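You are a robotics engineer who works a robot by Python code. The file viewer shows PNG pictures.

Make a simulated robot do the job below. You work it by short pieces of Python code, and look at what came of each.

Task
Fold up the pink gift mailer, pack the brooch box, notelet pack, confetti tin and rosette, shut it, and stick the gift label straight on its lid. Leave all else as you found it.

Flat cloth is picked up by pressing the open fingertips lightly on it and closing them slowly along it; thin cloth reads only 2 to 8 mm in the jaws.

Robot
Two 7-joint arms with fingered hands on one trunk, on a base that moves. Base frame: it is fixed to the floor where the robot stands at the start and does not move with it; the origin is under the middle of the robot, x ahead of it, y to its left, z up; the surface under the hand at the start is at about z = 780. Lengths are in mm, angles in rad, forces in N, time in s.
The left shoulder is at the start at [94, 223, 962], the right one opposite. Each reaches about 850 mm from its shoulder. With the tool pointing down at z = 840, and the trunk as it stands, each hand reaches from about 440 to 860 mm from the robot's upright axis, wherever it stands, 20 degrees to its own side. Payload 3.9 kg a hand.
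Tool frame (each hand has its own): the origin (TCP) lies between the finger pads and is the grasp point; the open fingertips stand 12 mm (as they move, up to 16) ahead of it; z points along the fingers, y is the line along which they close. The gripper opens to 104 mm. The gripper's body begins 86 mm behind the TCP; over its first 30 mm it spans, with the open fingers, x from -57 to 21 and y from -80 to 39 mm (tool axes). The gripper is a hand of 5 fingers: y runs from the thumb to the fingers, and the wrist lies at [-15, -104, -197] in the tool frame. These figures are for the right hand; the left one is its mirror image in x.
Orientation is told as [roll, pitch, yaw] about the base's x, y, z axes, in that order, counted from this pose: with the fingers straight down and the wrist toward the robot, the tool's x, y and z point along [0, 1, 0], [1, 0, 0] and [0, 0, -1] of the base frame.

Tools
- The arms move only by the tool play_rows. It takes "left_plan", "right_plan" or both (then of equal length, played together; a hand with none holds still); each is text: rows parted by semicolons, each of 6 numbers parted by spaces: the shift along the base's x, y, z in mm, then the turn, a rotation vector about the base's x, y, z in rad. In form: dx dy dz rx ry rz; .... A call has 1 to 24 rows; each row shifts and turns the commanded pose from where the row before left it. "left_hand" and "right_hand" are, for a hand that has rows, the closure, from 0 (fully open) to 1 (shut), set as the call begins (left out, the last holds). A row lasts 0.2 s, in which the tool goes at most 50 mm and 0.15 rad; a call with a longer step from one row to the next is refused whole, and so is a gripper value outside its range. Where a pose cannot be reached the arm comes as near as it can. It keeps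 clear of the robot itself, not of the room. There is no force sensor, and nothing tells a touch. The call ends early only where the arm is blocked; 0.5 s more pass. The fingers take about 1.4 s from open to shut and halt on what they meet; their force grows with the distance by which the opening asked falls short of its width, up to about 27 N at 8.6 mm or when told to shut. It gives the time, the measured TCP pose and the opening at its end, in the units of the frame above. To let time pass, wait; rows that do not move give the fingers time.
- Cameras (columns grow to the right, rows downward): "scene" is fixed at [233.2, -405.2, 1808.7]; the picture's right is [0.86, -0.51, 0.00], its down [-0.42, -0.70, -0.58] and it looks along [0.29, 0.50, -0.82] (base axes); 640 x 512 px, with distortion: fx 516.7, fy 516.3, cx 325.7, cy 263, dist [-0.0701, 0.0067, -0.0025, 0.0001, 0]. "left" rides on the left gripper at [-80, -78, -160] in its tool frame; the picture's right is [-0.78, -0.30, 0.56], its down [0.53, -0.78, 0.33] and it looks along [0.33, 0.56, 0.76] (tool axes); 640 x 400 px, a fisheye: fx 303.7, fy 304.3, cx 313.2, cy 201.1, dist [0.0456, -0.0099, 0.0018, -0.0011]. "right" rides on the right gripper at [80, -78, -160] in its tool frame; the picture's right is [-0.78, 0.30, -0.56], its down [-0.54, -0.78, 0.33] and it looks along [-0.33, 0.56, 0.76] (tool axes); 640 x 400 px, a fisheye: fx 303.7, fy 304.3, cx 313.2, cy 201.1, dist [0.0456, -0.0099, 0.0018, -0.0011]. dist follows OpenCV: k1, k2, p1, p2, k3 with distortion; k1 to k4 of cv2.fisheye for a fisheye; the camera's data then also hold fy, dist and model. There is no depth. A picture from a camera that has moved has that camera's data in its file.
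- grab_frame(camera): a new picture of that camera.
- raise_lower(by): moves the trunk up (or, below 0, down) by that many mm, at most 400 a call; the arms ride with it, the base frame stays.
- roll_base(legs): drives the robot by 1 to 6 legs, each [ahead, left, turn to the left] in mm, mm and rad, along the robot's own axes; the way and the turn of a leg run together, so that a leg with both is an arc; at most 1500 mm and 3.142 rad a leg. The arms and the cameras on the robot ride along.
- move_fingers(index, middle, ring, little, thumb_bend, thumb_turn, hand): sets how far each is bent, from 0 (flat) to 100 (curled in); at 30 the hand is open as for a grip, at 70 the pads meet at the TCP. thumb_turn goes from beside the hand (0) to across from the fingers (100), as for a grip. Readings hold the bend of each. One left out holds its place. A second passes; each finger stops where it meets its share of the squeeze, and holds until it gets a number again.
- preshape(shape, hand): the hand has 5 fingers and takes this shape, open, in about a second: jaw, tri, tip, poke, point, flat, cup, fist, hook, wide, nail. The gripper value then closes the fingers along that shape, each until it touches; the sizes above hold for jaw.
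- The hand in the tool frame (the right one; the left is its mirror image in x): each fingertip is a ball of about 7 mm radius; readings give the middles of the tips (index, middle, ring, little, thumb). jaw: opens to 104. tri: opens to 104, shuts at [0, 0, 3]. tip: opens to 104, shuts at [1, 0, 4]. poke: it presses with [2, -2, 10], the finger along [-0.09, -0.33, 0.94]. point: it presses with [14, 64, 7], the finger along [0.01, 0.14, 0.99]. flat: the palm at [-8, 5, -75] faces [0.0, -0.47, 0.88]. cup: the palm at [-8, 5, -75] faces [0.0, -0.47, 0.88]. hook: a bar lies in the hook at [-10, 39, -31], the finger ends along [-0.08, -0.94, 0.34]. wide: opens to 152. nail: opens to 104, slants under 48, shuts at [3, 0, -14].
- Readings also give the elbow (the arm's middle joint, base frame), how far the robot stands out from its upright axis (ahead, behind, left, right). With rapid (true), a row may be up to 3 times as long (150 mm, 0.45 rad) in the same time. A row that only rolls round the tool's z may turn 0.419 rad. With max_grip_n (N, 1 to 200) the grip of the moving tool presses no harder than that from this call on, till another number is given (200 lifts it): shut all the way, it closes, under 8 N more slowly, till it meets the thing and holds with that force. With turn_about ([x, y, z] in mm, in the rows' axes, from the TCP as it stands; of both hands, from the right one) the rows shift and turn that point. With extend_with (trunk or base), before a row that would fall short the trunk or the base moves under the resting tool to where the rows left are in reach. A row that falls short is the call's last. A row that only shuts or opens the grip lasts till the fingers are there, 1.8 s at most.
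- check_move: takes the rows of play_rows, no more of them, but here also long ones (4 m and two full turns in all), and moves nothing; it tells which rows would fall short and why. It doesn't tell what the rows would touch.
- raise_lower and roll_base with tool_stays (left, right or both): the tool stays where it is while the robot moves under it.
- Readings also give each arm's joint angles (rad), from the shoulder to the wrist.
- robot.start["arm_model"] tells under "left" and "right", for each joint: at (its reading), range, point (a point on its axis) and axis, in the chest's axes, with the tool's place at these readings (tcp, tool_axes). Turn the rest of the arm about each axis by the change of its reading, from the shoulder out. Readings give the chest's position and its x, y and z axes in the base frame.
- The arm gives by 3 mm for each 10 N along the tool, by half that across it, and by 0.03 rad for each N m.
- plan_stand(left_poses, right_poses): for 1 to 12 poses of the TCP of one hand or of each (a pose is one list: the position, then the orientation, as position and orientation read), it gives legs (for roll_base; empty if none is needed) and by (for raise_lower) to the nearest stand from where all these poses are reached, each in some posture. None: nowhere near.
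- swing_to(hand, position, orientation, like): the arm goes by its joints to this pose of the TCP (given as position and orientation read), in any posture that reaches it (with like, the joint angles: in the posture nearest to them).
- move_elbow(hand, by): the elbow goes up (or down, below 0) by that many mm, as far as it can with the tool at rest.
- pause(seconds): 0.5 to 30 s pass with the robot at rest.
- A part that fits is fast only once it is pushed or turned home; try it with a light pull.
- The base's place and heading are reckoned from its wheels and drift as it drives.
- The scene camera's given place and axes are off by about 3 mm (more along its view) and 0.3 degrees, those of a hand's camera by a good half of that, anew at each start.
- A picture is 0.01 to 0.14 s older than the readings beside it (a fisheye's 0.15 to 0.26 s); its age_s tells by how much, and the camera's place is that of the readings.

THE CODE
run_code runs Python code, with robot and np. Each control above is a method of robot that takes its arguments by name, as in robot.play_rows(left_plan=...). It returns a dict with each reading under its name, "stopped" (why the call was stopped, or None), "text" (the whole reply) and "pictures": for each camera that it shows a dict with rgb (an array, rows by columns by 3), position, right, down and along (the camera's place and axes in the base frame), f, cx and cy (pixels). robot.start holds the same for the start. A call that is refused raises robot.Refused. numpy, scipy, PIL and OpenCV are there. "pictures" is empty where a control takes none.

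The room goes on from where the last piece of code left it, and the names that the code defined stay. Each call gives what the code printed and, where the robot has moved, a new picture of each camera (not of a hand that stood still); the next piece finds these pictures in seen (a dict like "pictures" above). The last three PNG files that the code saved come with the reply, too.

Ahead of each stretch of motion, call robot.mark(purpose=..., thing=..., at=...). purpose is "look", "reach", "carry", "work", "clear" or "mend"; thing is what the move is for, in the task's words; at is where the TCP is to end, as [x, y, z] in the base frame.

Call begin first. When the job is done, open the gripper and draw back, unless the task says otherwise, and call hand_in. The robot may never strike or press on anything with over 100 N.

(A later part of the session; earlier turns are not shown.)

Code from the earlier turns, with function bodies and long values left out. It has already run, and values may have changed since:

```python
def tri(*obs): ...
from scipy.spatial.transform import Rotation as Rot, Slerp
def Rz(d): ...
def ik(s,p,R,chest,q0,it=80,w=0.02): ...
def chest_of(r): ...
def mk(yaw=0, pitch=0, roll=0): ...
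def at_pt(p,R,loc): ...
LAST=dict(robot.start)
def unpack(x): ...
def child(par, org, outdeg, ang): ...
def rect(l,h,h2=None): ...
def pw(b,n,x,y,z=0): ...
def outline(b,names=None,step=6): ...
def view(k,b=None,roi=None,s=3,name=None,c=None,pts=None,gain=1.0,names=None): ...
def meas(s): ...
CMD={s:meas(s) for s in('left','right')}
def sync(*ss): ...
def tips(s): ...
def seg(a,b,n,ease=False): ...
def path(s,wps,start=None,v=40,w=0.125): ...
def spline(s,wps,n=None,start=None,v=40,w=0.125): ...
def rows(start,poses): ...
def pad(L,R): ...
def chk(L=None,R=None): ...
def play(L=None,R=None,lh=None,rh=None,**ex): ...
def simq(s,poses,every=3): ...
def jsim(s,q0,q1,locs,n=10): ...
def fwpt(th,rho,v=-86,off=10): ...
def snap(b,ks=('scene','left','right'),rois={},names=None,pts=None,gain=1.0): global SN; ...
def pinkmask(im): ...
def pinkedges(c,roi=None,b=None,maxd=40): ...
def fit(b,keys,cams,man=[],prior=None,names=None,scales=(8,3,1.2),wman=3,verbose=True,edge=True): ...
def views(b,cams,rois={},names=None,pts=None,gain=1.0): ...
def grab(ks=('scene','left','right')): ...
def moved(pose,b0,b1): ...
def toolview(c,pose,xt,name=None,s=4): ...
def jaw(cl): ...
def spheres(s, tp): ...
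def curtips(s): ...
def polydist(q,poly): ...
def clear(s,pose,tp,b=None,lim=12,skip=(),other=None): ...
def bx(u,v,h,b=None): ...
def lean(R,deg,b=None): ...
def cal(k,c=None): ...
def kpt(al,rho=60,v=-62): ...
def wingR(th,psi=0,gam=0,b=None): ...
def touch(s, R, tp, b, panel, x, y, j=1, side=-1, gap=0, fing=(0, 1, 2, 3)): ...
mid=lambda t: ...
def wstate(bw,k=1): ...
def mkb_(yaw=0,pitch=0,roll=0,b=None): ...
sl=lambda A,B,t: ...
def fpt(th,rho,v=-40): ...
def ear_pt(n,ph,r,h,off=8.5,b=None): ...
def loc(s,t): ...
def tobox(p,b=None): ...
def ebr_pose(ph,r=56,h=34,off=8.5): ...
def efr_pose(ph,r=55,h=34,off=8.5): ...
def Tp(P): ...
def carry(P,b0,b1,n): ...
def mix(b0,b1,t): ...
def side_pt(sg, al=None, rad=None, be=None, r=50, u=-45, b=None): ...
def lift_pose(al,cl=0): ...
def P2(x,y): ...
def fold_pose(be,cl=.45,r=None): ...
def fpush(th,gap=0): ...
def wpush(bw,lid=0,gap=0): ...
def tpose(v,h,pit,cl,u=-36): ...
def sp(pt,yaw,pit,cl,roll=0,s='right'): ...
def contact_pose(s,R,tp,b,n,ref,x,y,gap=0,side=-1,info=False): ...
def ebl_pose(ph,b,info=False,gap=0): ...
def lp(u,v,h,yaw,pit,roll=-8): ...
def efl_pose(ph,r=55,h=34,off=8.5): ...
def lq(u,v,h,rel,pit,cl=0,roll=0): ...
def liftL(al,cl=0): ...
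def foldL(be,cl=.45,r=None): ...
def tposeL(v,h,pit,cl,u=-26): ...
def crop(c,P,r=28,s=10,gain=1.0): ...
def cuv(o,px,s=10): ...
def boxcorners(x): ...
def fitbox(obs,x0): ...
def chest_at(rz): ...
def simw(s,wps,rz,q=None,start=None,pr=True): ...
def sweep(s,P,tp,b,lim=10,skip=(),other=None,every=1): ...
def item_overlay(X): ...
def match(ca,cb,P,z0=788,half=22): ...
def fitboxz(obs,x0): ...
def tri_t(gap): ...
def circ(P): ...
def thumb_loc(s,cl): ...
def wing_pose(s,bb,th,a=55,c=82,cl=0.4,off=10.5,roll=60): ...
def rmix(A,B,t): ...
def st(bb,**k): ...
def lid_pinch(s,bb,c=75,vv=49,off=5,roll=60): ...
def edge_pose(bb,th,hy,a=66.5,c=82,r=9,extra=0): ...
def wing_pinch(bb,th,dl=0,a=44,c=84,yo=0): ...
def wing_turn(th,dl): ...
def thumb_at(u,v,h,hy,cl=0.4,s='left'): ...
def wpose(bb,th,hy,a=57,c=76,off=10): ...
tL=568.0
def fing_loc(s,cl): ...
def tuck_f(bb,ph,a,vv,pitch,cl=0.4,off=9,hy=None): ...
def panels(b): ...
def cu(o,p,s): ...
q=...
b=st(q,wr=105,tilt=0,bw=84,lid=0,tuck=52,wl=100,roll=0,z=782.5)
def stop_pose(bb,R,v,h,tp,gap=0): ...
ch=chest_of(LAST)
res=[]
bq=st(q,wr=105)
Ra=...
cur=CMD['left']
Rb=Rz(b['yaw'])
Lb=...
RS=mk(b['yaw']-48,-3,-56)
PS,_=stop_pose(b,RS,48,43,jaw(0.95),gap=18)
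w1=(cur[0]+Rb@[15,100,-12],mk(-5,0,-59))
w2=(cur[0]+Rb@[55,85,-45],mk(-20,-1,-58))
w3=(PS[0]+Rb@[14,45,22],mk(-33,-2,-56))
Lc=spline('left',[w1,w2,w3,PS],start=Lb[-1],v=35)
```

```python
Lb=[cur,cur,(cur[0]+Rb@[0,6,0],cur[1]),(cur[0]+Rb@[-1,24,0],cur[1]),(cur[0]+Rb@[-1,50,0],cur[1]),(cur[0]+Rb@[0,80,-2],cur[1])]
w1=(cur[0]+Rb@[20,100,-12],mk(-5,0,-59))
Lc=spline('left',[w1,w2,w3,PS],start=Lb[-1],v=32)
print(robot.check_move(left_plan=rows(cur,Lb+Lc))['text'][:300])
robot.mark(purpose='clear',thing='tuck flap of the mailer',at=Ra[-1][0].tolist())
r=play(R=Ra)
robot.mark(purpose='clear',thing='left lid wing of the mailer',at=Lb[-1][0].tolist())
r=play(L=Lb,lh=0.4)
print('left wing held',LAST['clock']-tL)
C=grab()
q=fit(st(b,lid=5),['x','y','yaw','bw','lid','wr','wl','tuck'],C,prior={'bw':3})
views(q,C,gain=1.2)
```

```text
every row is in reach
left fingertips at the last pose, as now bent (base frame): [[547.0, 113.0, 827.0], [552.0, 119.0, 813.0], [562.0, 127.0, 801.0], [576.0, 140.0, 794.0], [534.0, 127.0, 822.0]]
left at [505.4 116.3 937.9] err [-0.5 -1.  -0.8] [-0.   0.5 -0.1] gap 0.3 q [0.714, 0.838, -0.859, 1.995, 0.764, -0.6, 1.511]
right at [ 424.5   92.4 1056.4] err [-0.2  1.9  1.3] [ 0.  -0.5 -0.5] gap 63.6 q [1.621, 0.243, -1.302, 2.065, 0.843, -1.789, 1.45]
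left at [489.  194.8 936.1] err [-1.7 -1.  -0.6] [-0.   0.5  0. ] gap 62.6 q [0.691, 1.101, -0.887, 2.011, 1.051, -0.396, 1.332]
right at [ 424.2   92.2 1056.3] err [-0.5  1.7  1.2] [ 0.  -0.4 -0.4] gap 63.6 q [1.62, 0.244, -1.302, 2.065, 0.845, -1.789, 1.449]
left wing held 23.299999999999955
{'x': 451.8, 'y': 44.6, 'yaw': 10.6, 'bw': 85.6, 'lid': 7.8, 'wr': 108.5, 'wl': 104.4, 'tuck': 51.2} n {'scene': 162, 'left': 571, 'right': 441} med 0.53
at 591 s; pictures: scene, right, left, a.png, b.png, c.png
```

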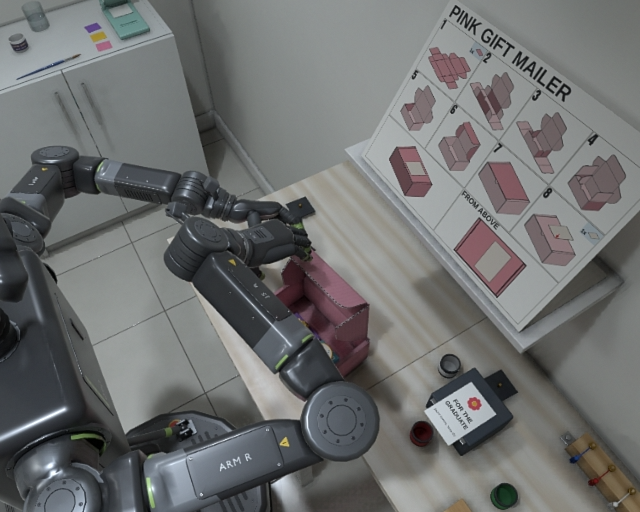

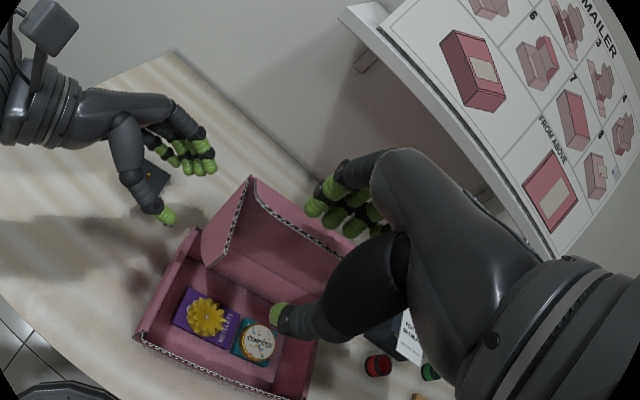

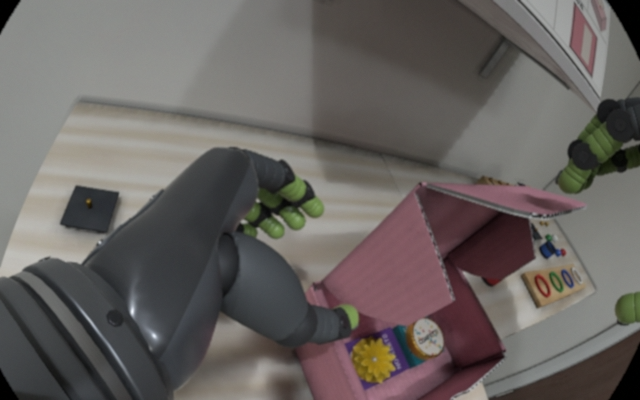

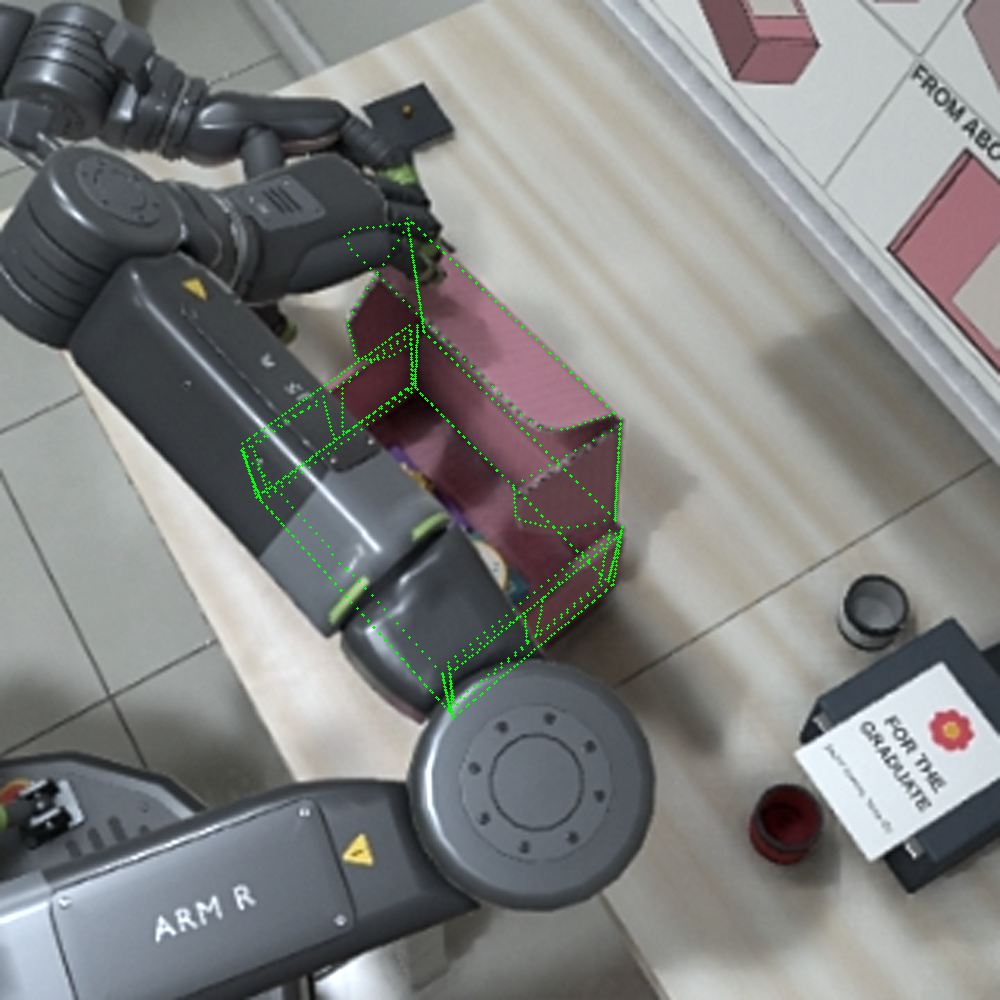

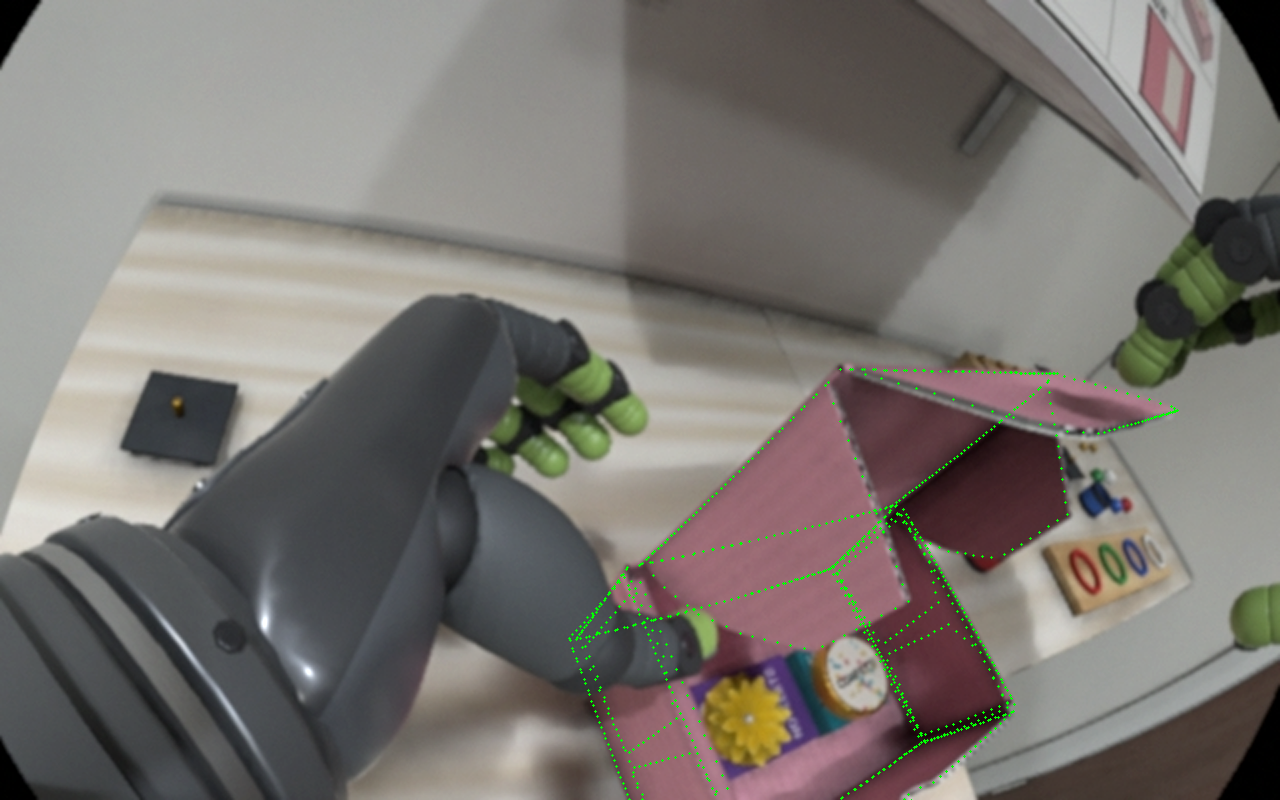

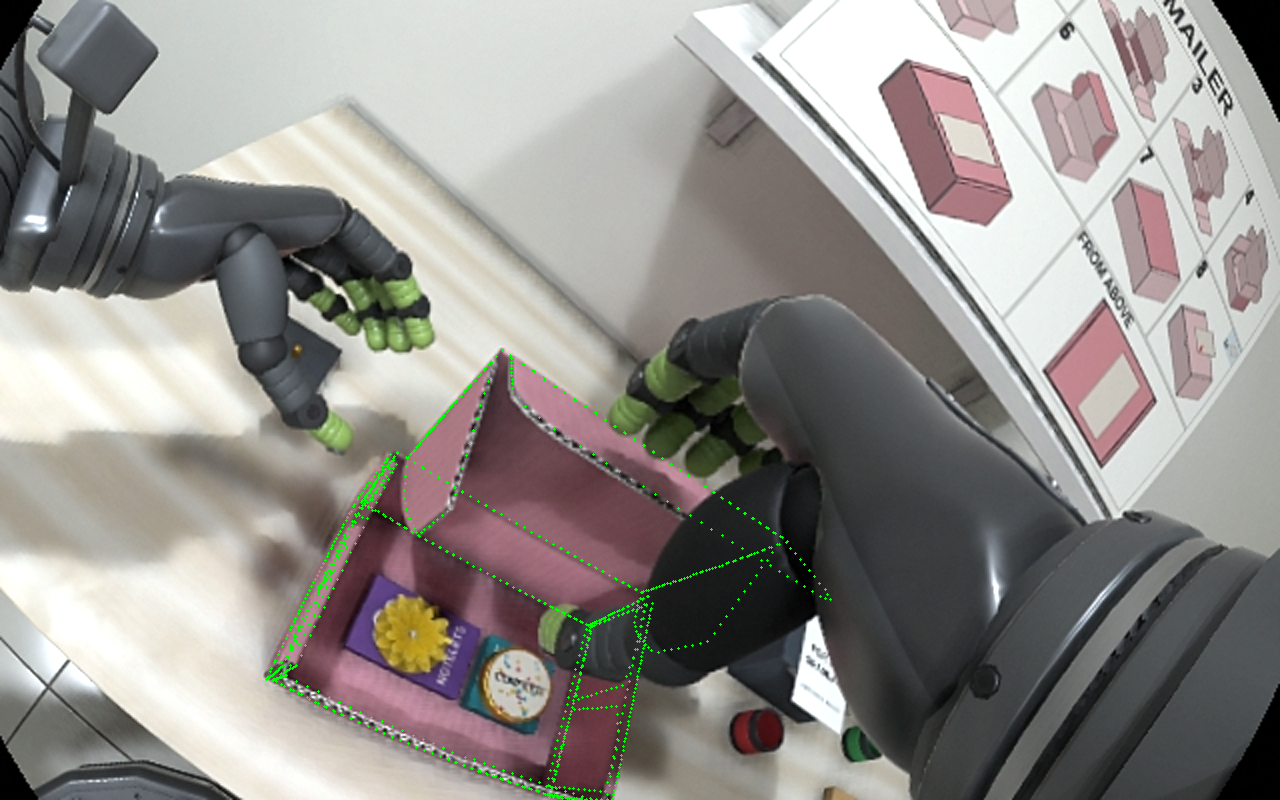

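```python
b=q
pts=[]
for v_,th in ((1,b['wl']),(-1,b['wr'])):
    vv=v_*(97.3-68.5*np.sin(np.radians(th-90))-1.5); print(vv)
    for u_ in range(-40,41,10): pts.append(bx(u_,vv,22,b))
view('right',None,(160,260,330,400),7,'a.png',c=C['right'],pts=pts,gain=1.3)
view('left',None,(320,290,510,400),7,'b.png',c=C['left'],pts=pts,gain=1.3)
```

```text
78.80100287621416
-74.10524518584653
at 591 s; pictures: a.png, b.png
```

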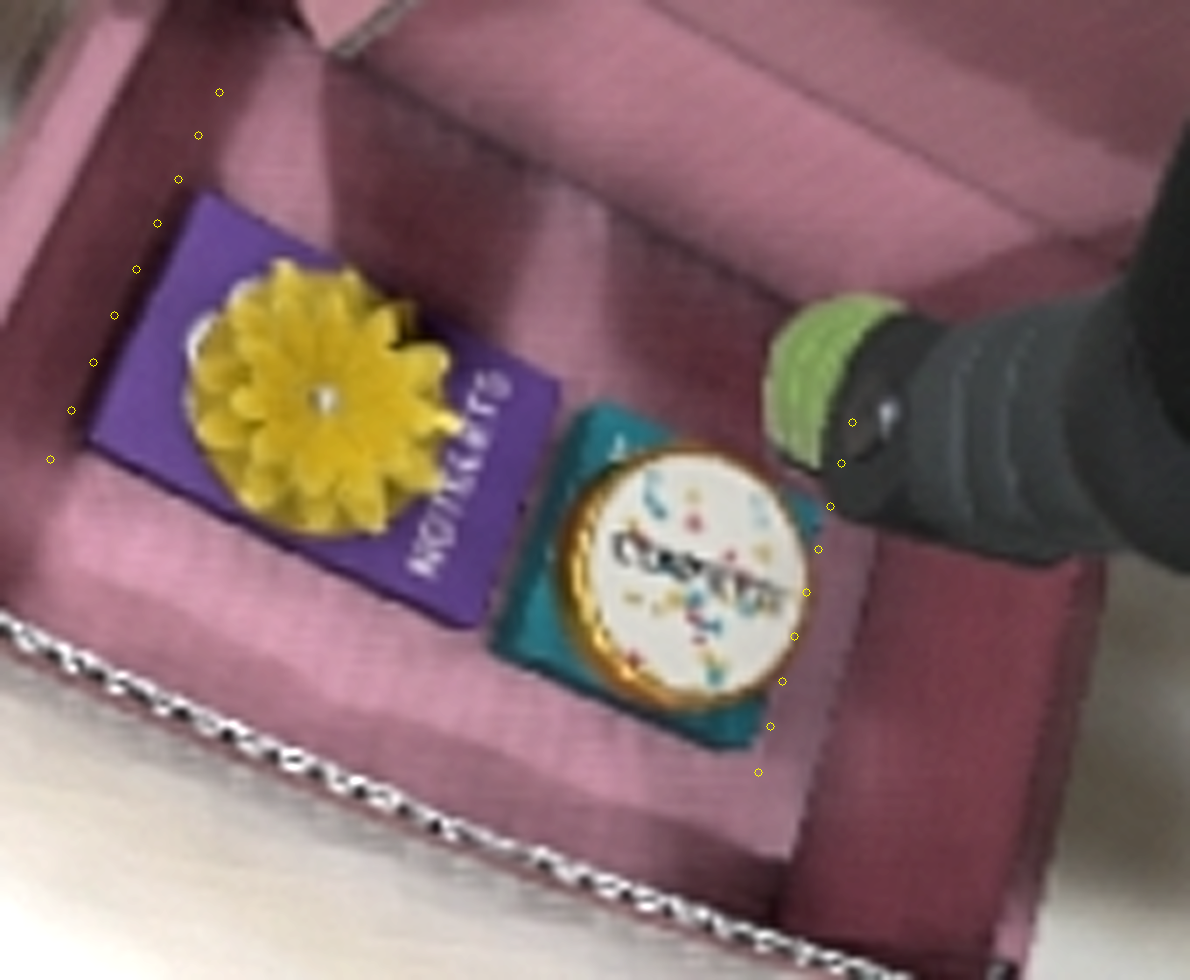

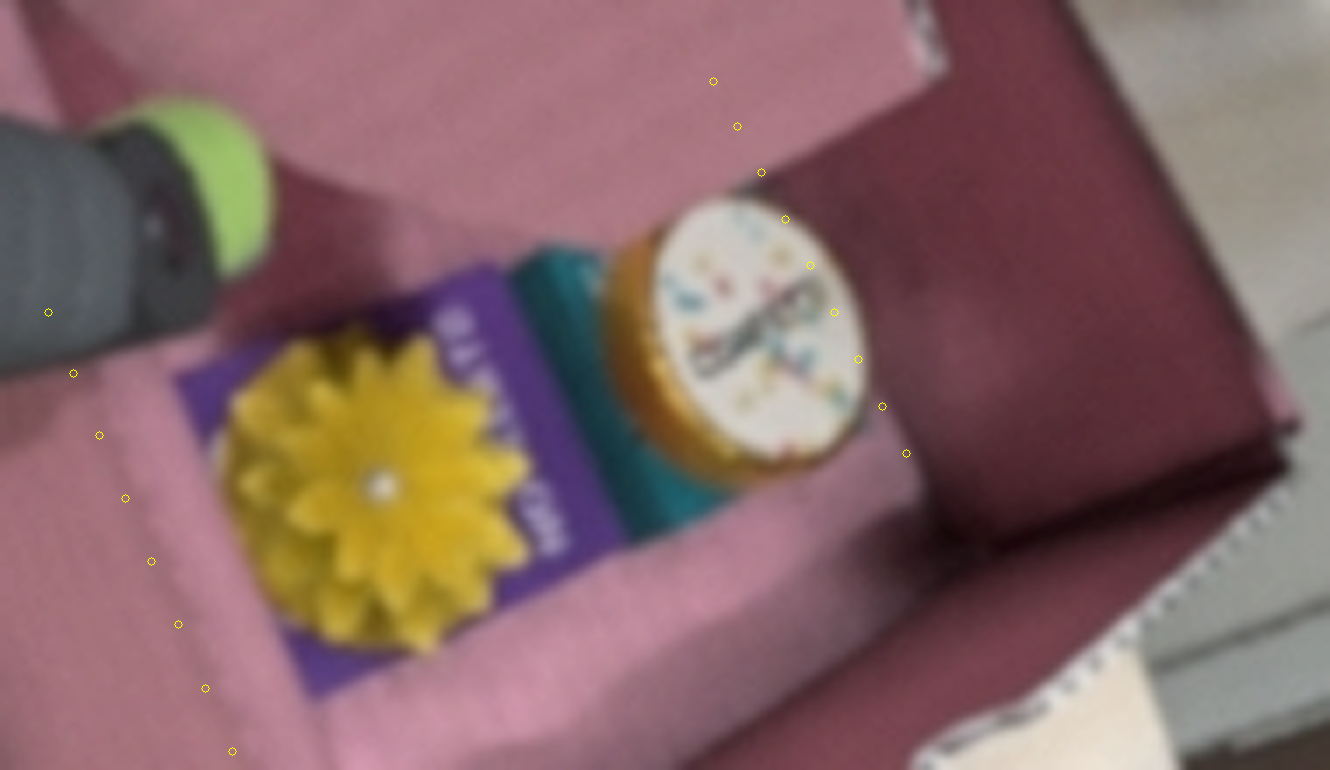

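```python
# tin top centre
pr=cu((160,260),(700,572),7); pl=cu((320,290),(762,328),7)
try:
    P=tri([(C['right'],pr),(C['left'],pl)])
except Exception as e: print(e); P=None
print(P)
view('left',None,(440,190,560,300),9,'a.png',c=C['left'],gain=1.5,pts=[pw(st(b,wr=t),'wr',68.5,c_) for t in (100,105,110) for c_ in (66,109)])
view('scene',None,(315,285,385,355),14,'b.png',c=C['scene'],gain=1.8,pts=[pw(st(b,wr=t),'wr',68.5,c_) for t in (100,105,110) for c_ in (66,109)])
```

```text
setting an array element with a sequence. The requested array has an inhomogeneous shape after 1 dimensions. The detected shape was (2,) + inhomogeneous part.
None
at 591 s; pictures: a.png, b.png
```

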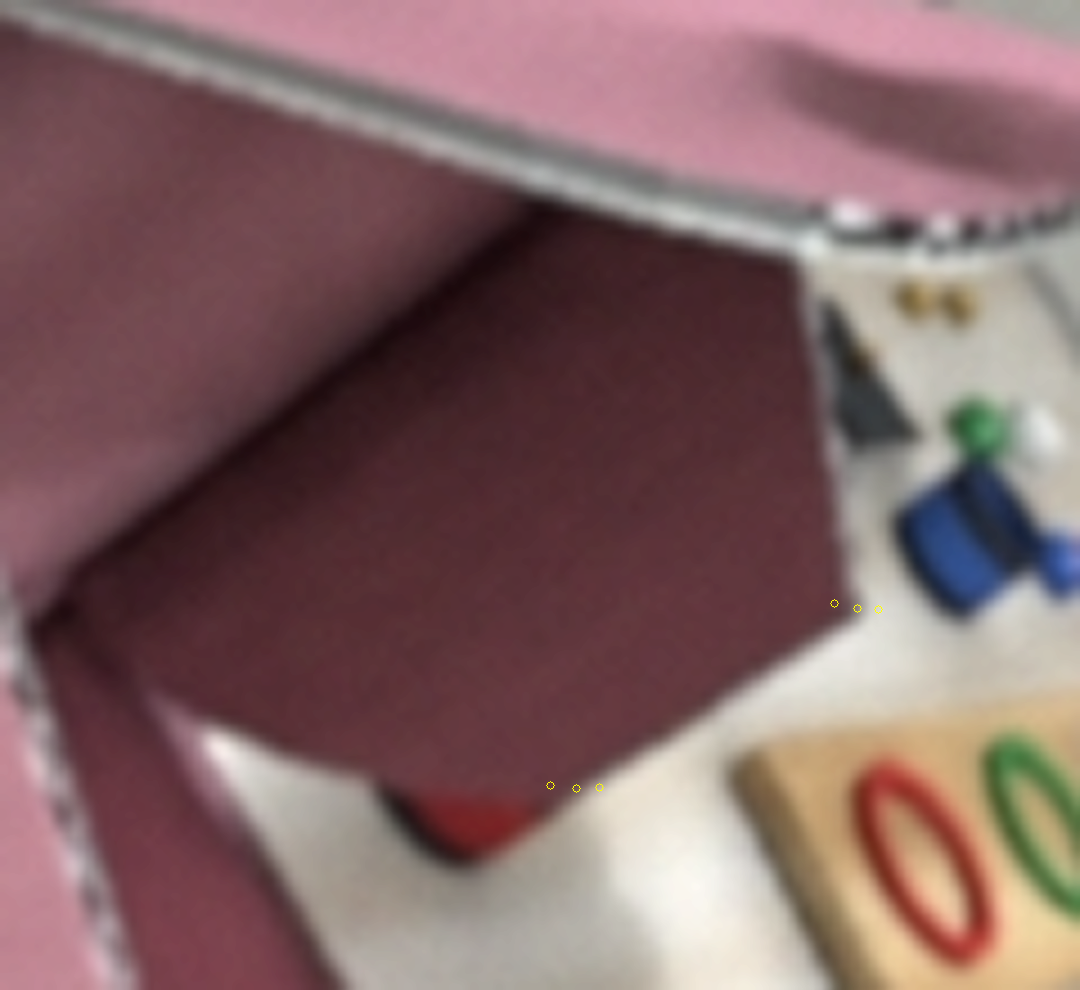

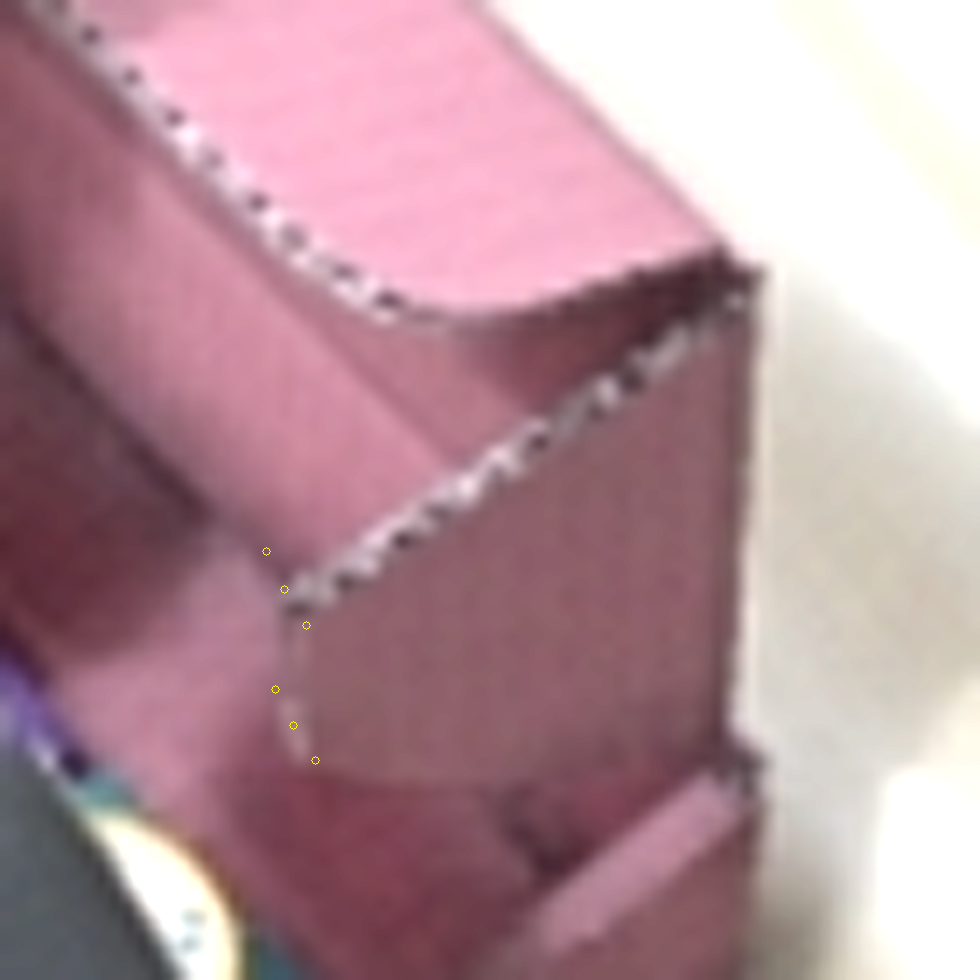

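```python
b=st(q,wr=105)
def lidst(bb,dl,ph,bw=None):
    bw=bb['bw'] if bw is None else bw
    return st(bb,bw=bw,lid=180-bw-dl,tuck=ph)
def thumb_t(bb,a,vv,pitch,cl=0.4,off=10,hy=None):
    P=pw(bb,'tuck',a,vv,-off); R=mk(bb['yaw'] if hy is None else hy,pitch,0)
    return at_pt(P,R,thumb_loc('right',cl)),R
def fing_l(bb,c,vv,pitch,cl=0.4,off=8.5,hy=None):
    P=pw(bb,'lid',c,vv,-off); R=mk(bb['yaw'] if hy is None else hy,pitch,0)
    return at_pt(P,R,fing_loc('right',cl)),R
RS=mk(b['yaw']-48,-3,-56)
PS,_=stop_pose(b,RS,46,44,jaw(0.95),gap=1.5)
d0=180-b['bw']-b['lid']
SEQ=[(d0,51,55,-8,85.6),(80,54,54.5,-6,85.3),(73,57,54,-3,85),(66,61,53,0,85),(59,66,52,4,84.5),(53,73,50.5,8,84),(48,80,49,12,84),(43,87,48,16,84),(39,92,47,19,84),(35,96,46,21,84),(31,100,45,22,84),(27,101,44,22,84),(23,99,44,21,84)]
CL=[]
for dl,ph,a,pt,bw in SEQ:
    s_=lidst(b,dl,ph,bw); P=thumb_t(s_,a,30,pt); CL.append(P)
    print(round(dl),ph,P[0].round(0),'tip',tobox(pw(s_,'tuck',72,0),b).round(1)[[0,2]],clear('right',P,jaw(0.4),s_,lim=14,other=(PS,jaw(0.95))))
H1=thumb_t(lidst(b,d0,51),62,30,-6,off=28); H0=(H1[0]+Rz(b['yaw'])@[-38,0,14],mk(b['yaw'],2,0))
Rr=spline('right',[H0,H1],v=30)
sweep('right',Rr,jaw(0.4),b,lim=20)
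simq('right',Rr+CL,2)
```

```text
87 51 [ 515.   87. 1037.] tip [ 10.6 258.9] tuck:tT -1,t 6
80 54 [ 494.   83. 1029.] tip [-11.  246.7] tuck:tT -1,t 7
73 57 [ 473.   79. 1018.] tip [-31.7 231. ] tuck:tT -1,t 8
66 61 [ 455.   76. 1005.] tip [-50.2 211.4] tuck:tT -1,t 8
59 66 [440.  73. 988.] tip [-64.3 188.4] tuck:tT -1,t 9
53 73 [430.  71. 971.] tip [-72.  164.4] lid:mT 12,iT 12; tuck:tT -1,t 9
48 80 [424.  70. 957.] tip [-74.7 143.1] lid:mT 10,iT 10,rT 13; tuck:tT -1,t 9
43 87 [420.  69. 942.] tip [-74.2 122.7] lid:mT 8,iT 8,rT 11,i 14; tuck:tT -1,t 9
39 92 [418.  69. 931.] tip [-72.1 107.9] lid:mT 7,iT 8,rT 10,i 13; tuck:tT -1,t 9
35 96 [417.  69. 921.] tip [-69.5  94.6] lid:mT 6,iT 7,rT 10,i 12; tuck:tT -1,t 9
31 100 [417.  69. 910.] tip [-65.7  82.2] lid:mT 5,iT 5,rT 8,i 11; tuck:tT -1,t 8
27 101 [416.  68. 901.] tip [-64.5  71.7] lid:mT 2,iT 3,rT 6,i 8; tuck:tT -1,t 8
23 99 [413.  68. 891.] tip [-66.2  62.2] fw:tT 7,t 12; lid:mT -2,iT -2,rT 1,i 4; tuck:tT -1,t 7
right 2 [ 496.   82. 1068.] tuck:tT 15
right 3 [ 519.   88. 1057.] tuck:tT 17
1 [ 1.64  0.26 -1.25  1.83  0.98 -1.7   1.24] 0.0 0.0 elb [ 347. -243. 1167.] wr [ 362.   45. 1261.]
3 [ 1.64  0.18 -1.25  1.5   1.08 -1.64  1.04] 0.0 0.0 elb [ 351. -215. 1167.] wr [ 440.   58. 1264.]
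5 [ 1.59  0.22 -1.27  1.64  1.05 -1.65  1.13] 0.0 0.0 elb [ 349. -230. 1149.] wr [ 415.   53. 1236.]
7 [ 1.54  0.29 -1.32  1.9   0.92 -1.67  1.31] 0.0 0.0 elb [ 344. -253. 1131.] wr [ 355.   42. 1202.]
9 [ 1.47  0.34 -1.43  2.1   0.7  -1.67  1.46] 0.0 0.0 elb [ 338. -266. 1109.] wr [ 304.   32. 1152.]
11 [ 1.41  0.35 -1.56  2.2   0.44 -1.68  1.57] 0.0 0.0 elb [ 333. -270. 1087.] wr [ 271.   26. 1103.]
13 [ 1.36  0.35 -1.66  2.22  0.26 -1.68  1.63] 0.0 0.0 elb [ 329. -271. 1071.] wr [ 254.   23. 1068.]
15 [ 1.33  0.35 -1.71  2.21  0.18 -1.66  1.66] 0.0 0.0 elb [ 325. -271. 1059.] wr [ 251.   22. 1045.]
16 [ 1.31  0.35 -1.72  2.2   0.18 -1.65  1.66] 0.0 0.0 elb [ 324. -271. 1054.] wr [ 251.   22. 1037.]
at 591 s; pictures: none, as the robot has not moved
```

```python
cur=CMD['left']; Rb=Rz(b['yaw'])
w1=(cur[0]+Rb@[22,16,-10],mk(-5,0,-59)); w2=(cur[0]+Rb@[60,0,-42],mk(-20,-1,-58)); w3=(PS[0]+Rb@[30,40,22],mk(-33,-2,-56)); w4=(PS[0]+Rb@[14,4,2],RS)
Lc=spline('left',[w1,w2,w3,w4],v=32)+[(PS[0]+Rb@[5,1,0],RS),PS]
sweep('left',Lc,lambda i:jaw(min(0.95,0.4+0.12*max(0,i-1))),b,lim=14)
Rr=spline('right',[H0,H1],n=len(Lc)-2,v=30)
chk(L=Lc,R=Rr)
```

```text
left 7 [550. 107. 829.] bw:tT 14; table:lT 14
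left 8 [542. 103. 827.] bw:tT 5,t 6; table:lT 12,l 14
left 9 [537. 101. 827.] bw:tT 0,t 1,iT 10; lid:t 13; table:lT 12,l 14
every row is in reach
left fingertips at the last pose, as now bent (base frame): [[561.0, 69.0, 827.0], [567.0, 77.0, 813.0], [576.0, 86.0, 801.0], [589.0, 99.0, 795.0], [504.0, 123.0, 826.0]]
right fingertips at the last pose, as now bent (base frame): [[555.0, 100.0, 1049.0], [558.0, 84.0, 1049.0], [563.0, 67.0, 1053.0], [569.0, 53.0, 1064.0], [481.0, 81.0, 1057.0]]
at 591 s; pictures: scene
```

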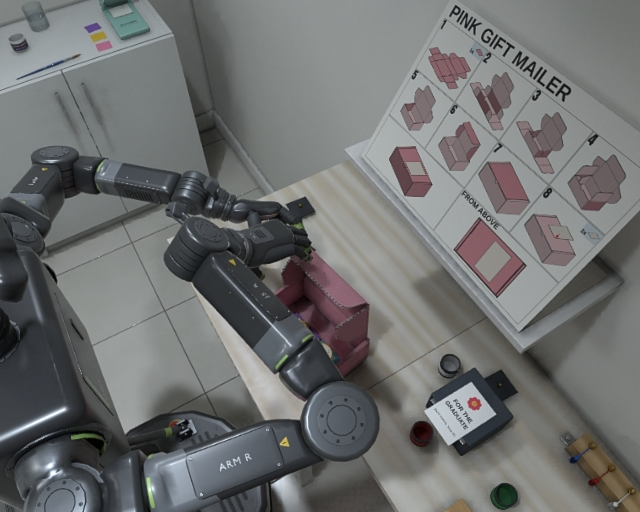

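```python
robot.mark(purpose='reach',thing='lid of the mailer',at=H1[0].tolist())
r=play(L=Lc,R=Rr,lh=0.95)
C=grab()
q=fit(b,['x','y','yaw','bw','lid','tuck'],C,prior={'bw':3})
M=panels(q)['bw'][0]; print(((tips('left')-M[:3,3])@M[:3,:3]).round(1))
M=panels(q)['tuck'][0]; print(((tips('right')-M[:3,3])@M[:3,:3]).round(1))
views(q,C,gain=1.2)
```

```text
left at [536.4  98.9 825.8] err [-1.1 -1.8 -1.1] [0.3 0.4 0.2] gap 5.2 q [1.005, 0.408, -0.995, 0.89, 2.058, -1.164, -0.302]
right at [ 519.6   87.6 1058. ] err [ 0.3 -0.2  1.3] [ 0.1 -0.5 -0.3] gap 63.6 q [1.649, 0.178, -1.244, 1.513, 1.072, -1.651, 1.056]
{'x': 449.0, 'y': 45.3, 'yaw': 10.4, 'bw': 84.3, 'lid': 10.0, 'tuck': 50.5} n {'scene': 200, 'left': 534, 'right': 488} med 0.67
[[ 48.   25.7 -20.5]
 [ 34.3  31.6 -28.4]
 [ 22.7  38.4 -39.9]
 [ 19.6  49.8 -55. ]
 [ 43.1  43.3 -11.9]]
[[ -7.4  35.  -67.9]
 [ -8.8  17.7 -68.4]
 [ -7.6   0.5 -72.6]
 [ -2.9 -14.4 -83.4]
 [ 59.2  28.3 -31.1]]
at 594 s; pictures: scene, right, left, a.png, b.png, c.png
```

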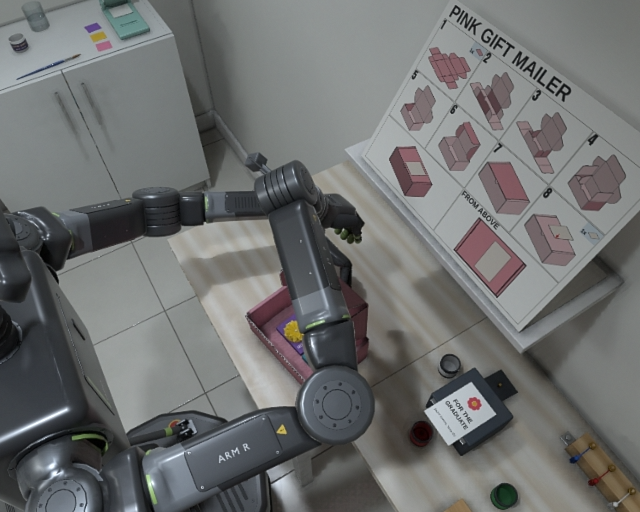

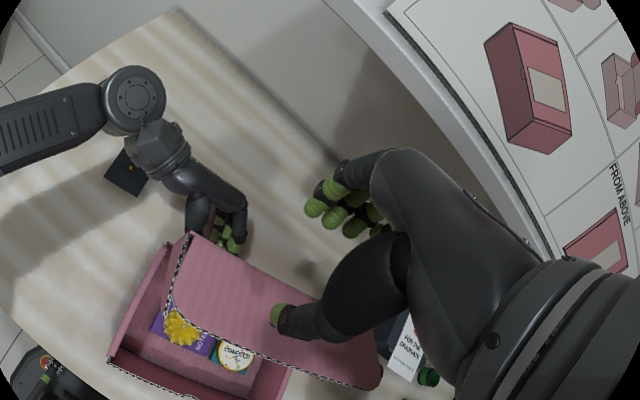

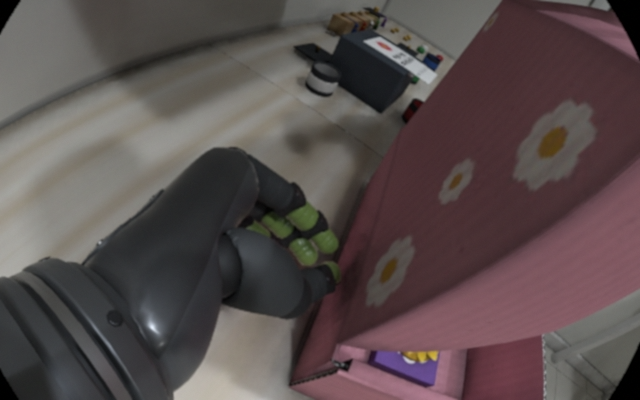

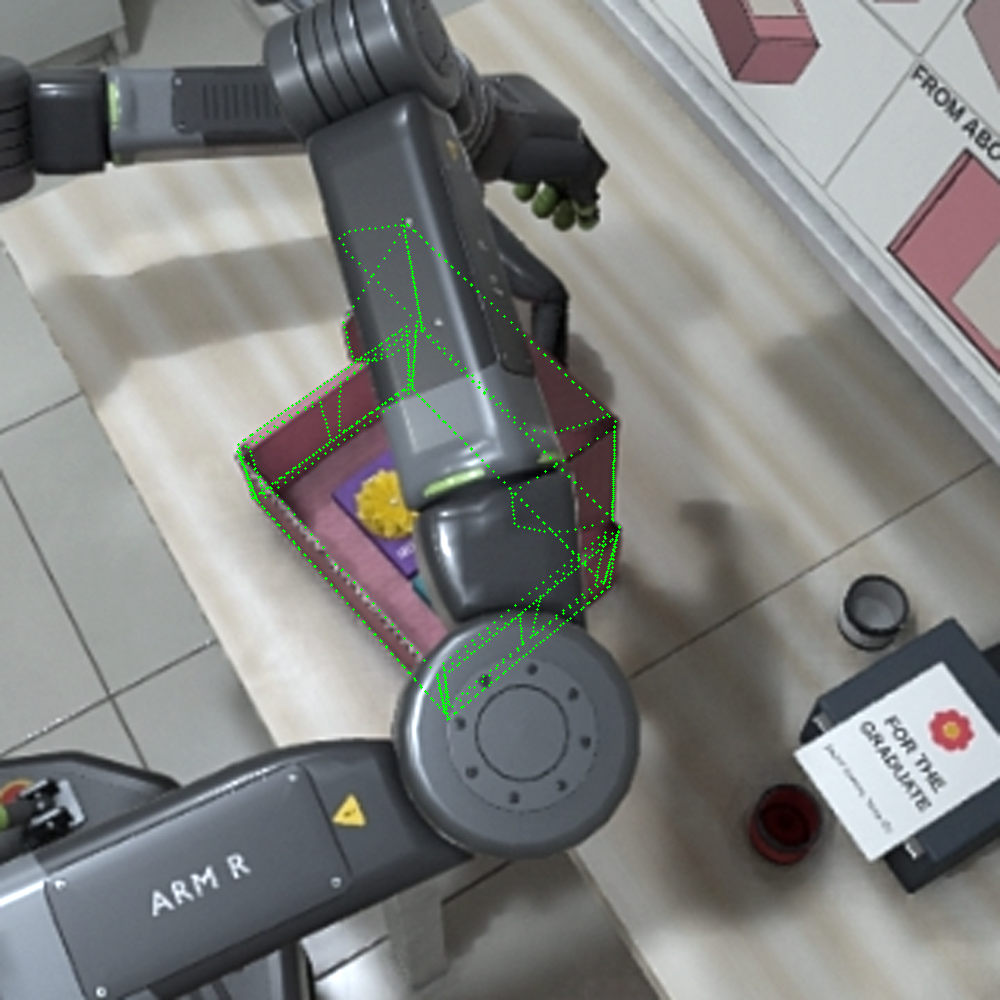

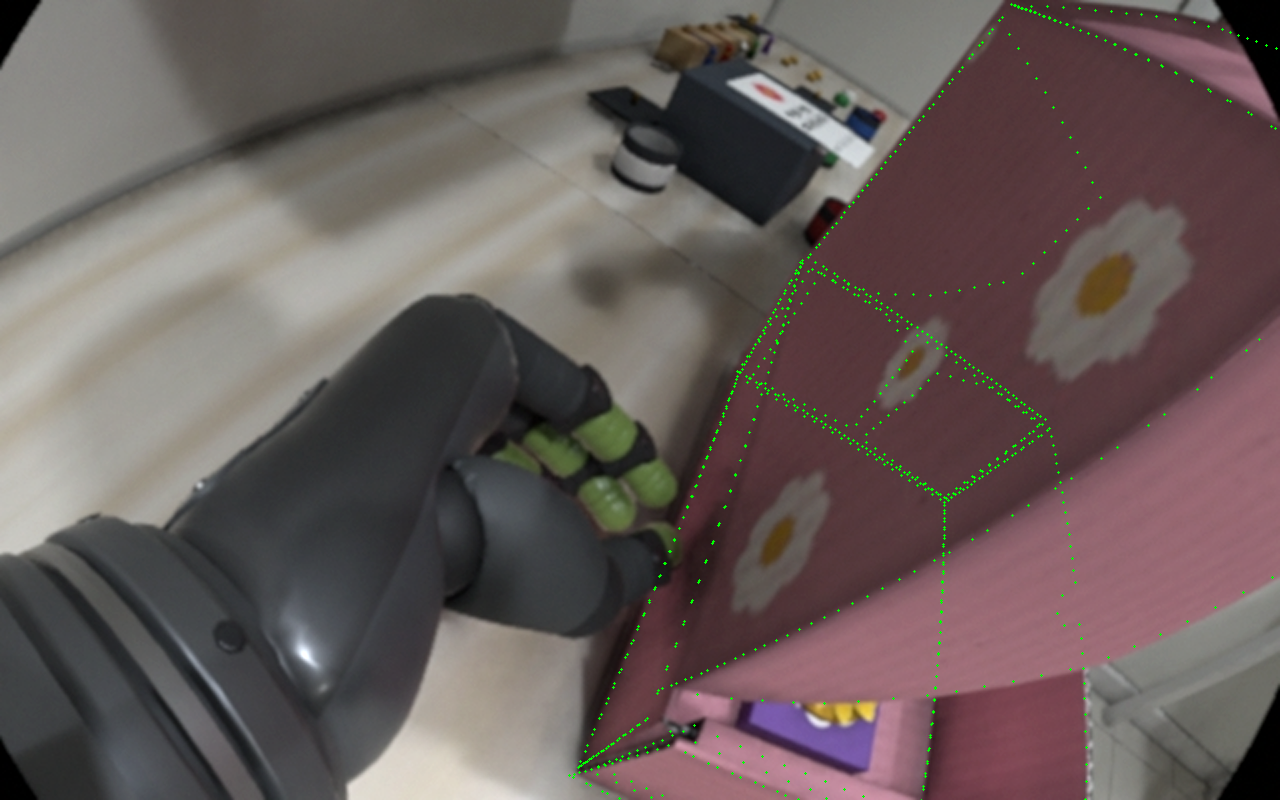

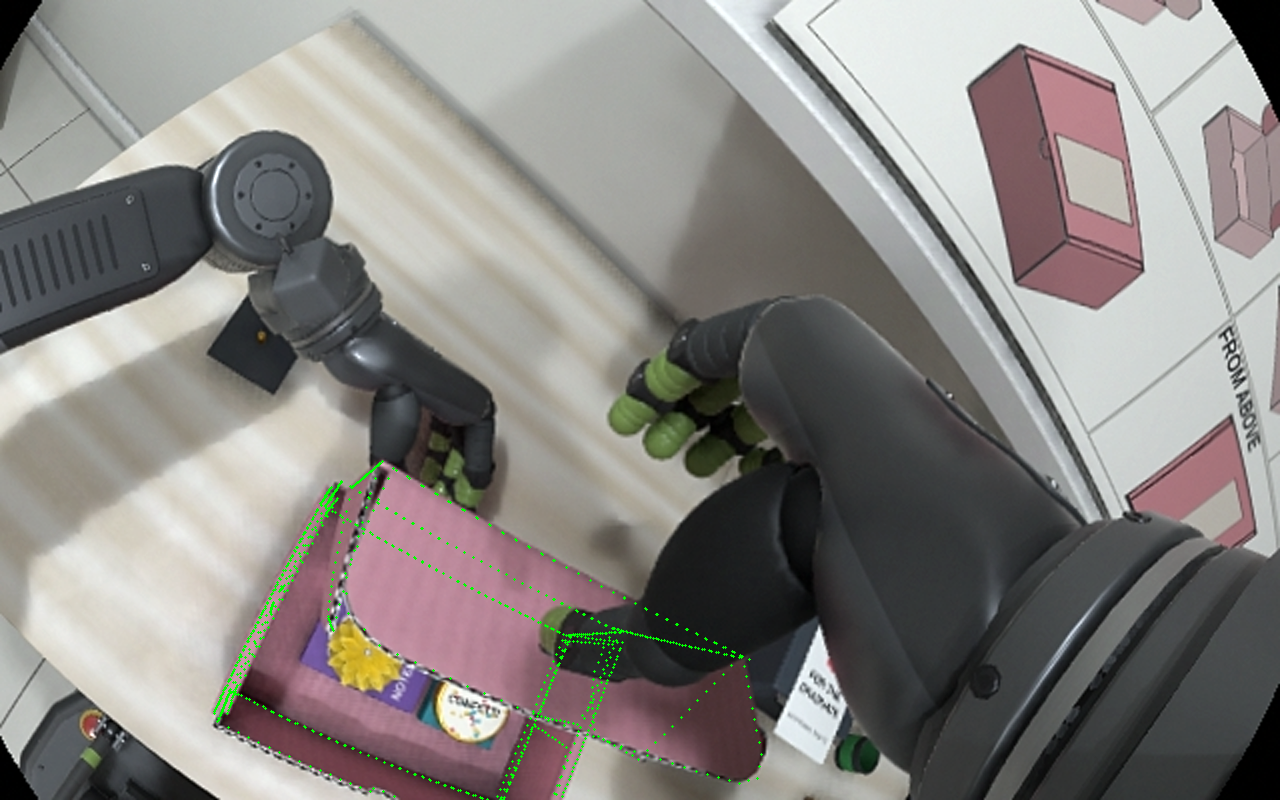

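```python
b=q
d0=180-b['bw']-b['lid']
SEQ[0]=(d0,50.5,55,-8,b['bw'])
CL=[thumb_t(lidst(b,dl,ph,min(bw,b['bw'])),a,30,pt) for dl,ph,a,pt,bw in SEQ]
Rp=seg(CMD['right'],CL[0],2)
for i in range(5): Rp+=seg(CL[i],CL[i+1],1)
robot.mark(purpose='work',thing='lid of the mailer',at=CL[5][0].tolist())
r=play(R=Rp)
C=grab()
for dl,ph in [(53,73),(50,62)]:
    qq=fit(lidst(b,dl,ph),['x','y','yaw','bw','lid','tuck'],C,prior={'bw':2})
    M=panels(qq)['tuck'][0]; print('delta',180-qq['bw']-qq['lid'],((tips('right')-M[:3,3])@M[:3,:3]).round(1)[4])
    if dl==53: q=qq
views(q,C,gain=1.2)
```

```text
left at [536.3  98.8 826.1] err [-1.2 -1.9 -0.8] [0.3 0.4 0.2] gap 5.2 q [1.007, 0.41, -0.995, 0.894, 2.056, -1.162, -0.297]
right at [427.6  70.8 973.1] err [ 0.4 -1.   1.7] [ 0.2 -0.7 -0.3] gap 61.0 q [1.478, 0.325, -1.426, 2.121, 0.693, -1.703, 1.484]
{'x': 449.7, 'y': 44.1, 'yaw': 10.9, 'bw': 88.7, 'lid': 35.9, 'tuck': 74.1} n {'scene': 151, 'left': 415, 'right': 432} med 0.68
delta 55.43052789486686 [49.2 30.1 -5.8]
{'x': 449.7, 'y': 44.1, 'yaw': 10.9, 'bw': 88.7, 'lid': 35.9, 'tuck': 74.1} n {'scene': 151, 'left': 415, 'right': 431} med 0.68
delta 55.430328970432 [49.2 30.1 -5.8]
at 596 s; pictures: scene, right, a.png, b.png, c.png
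```

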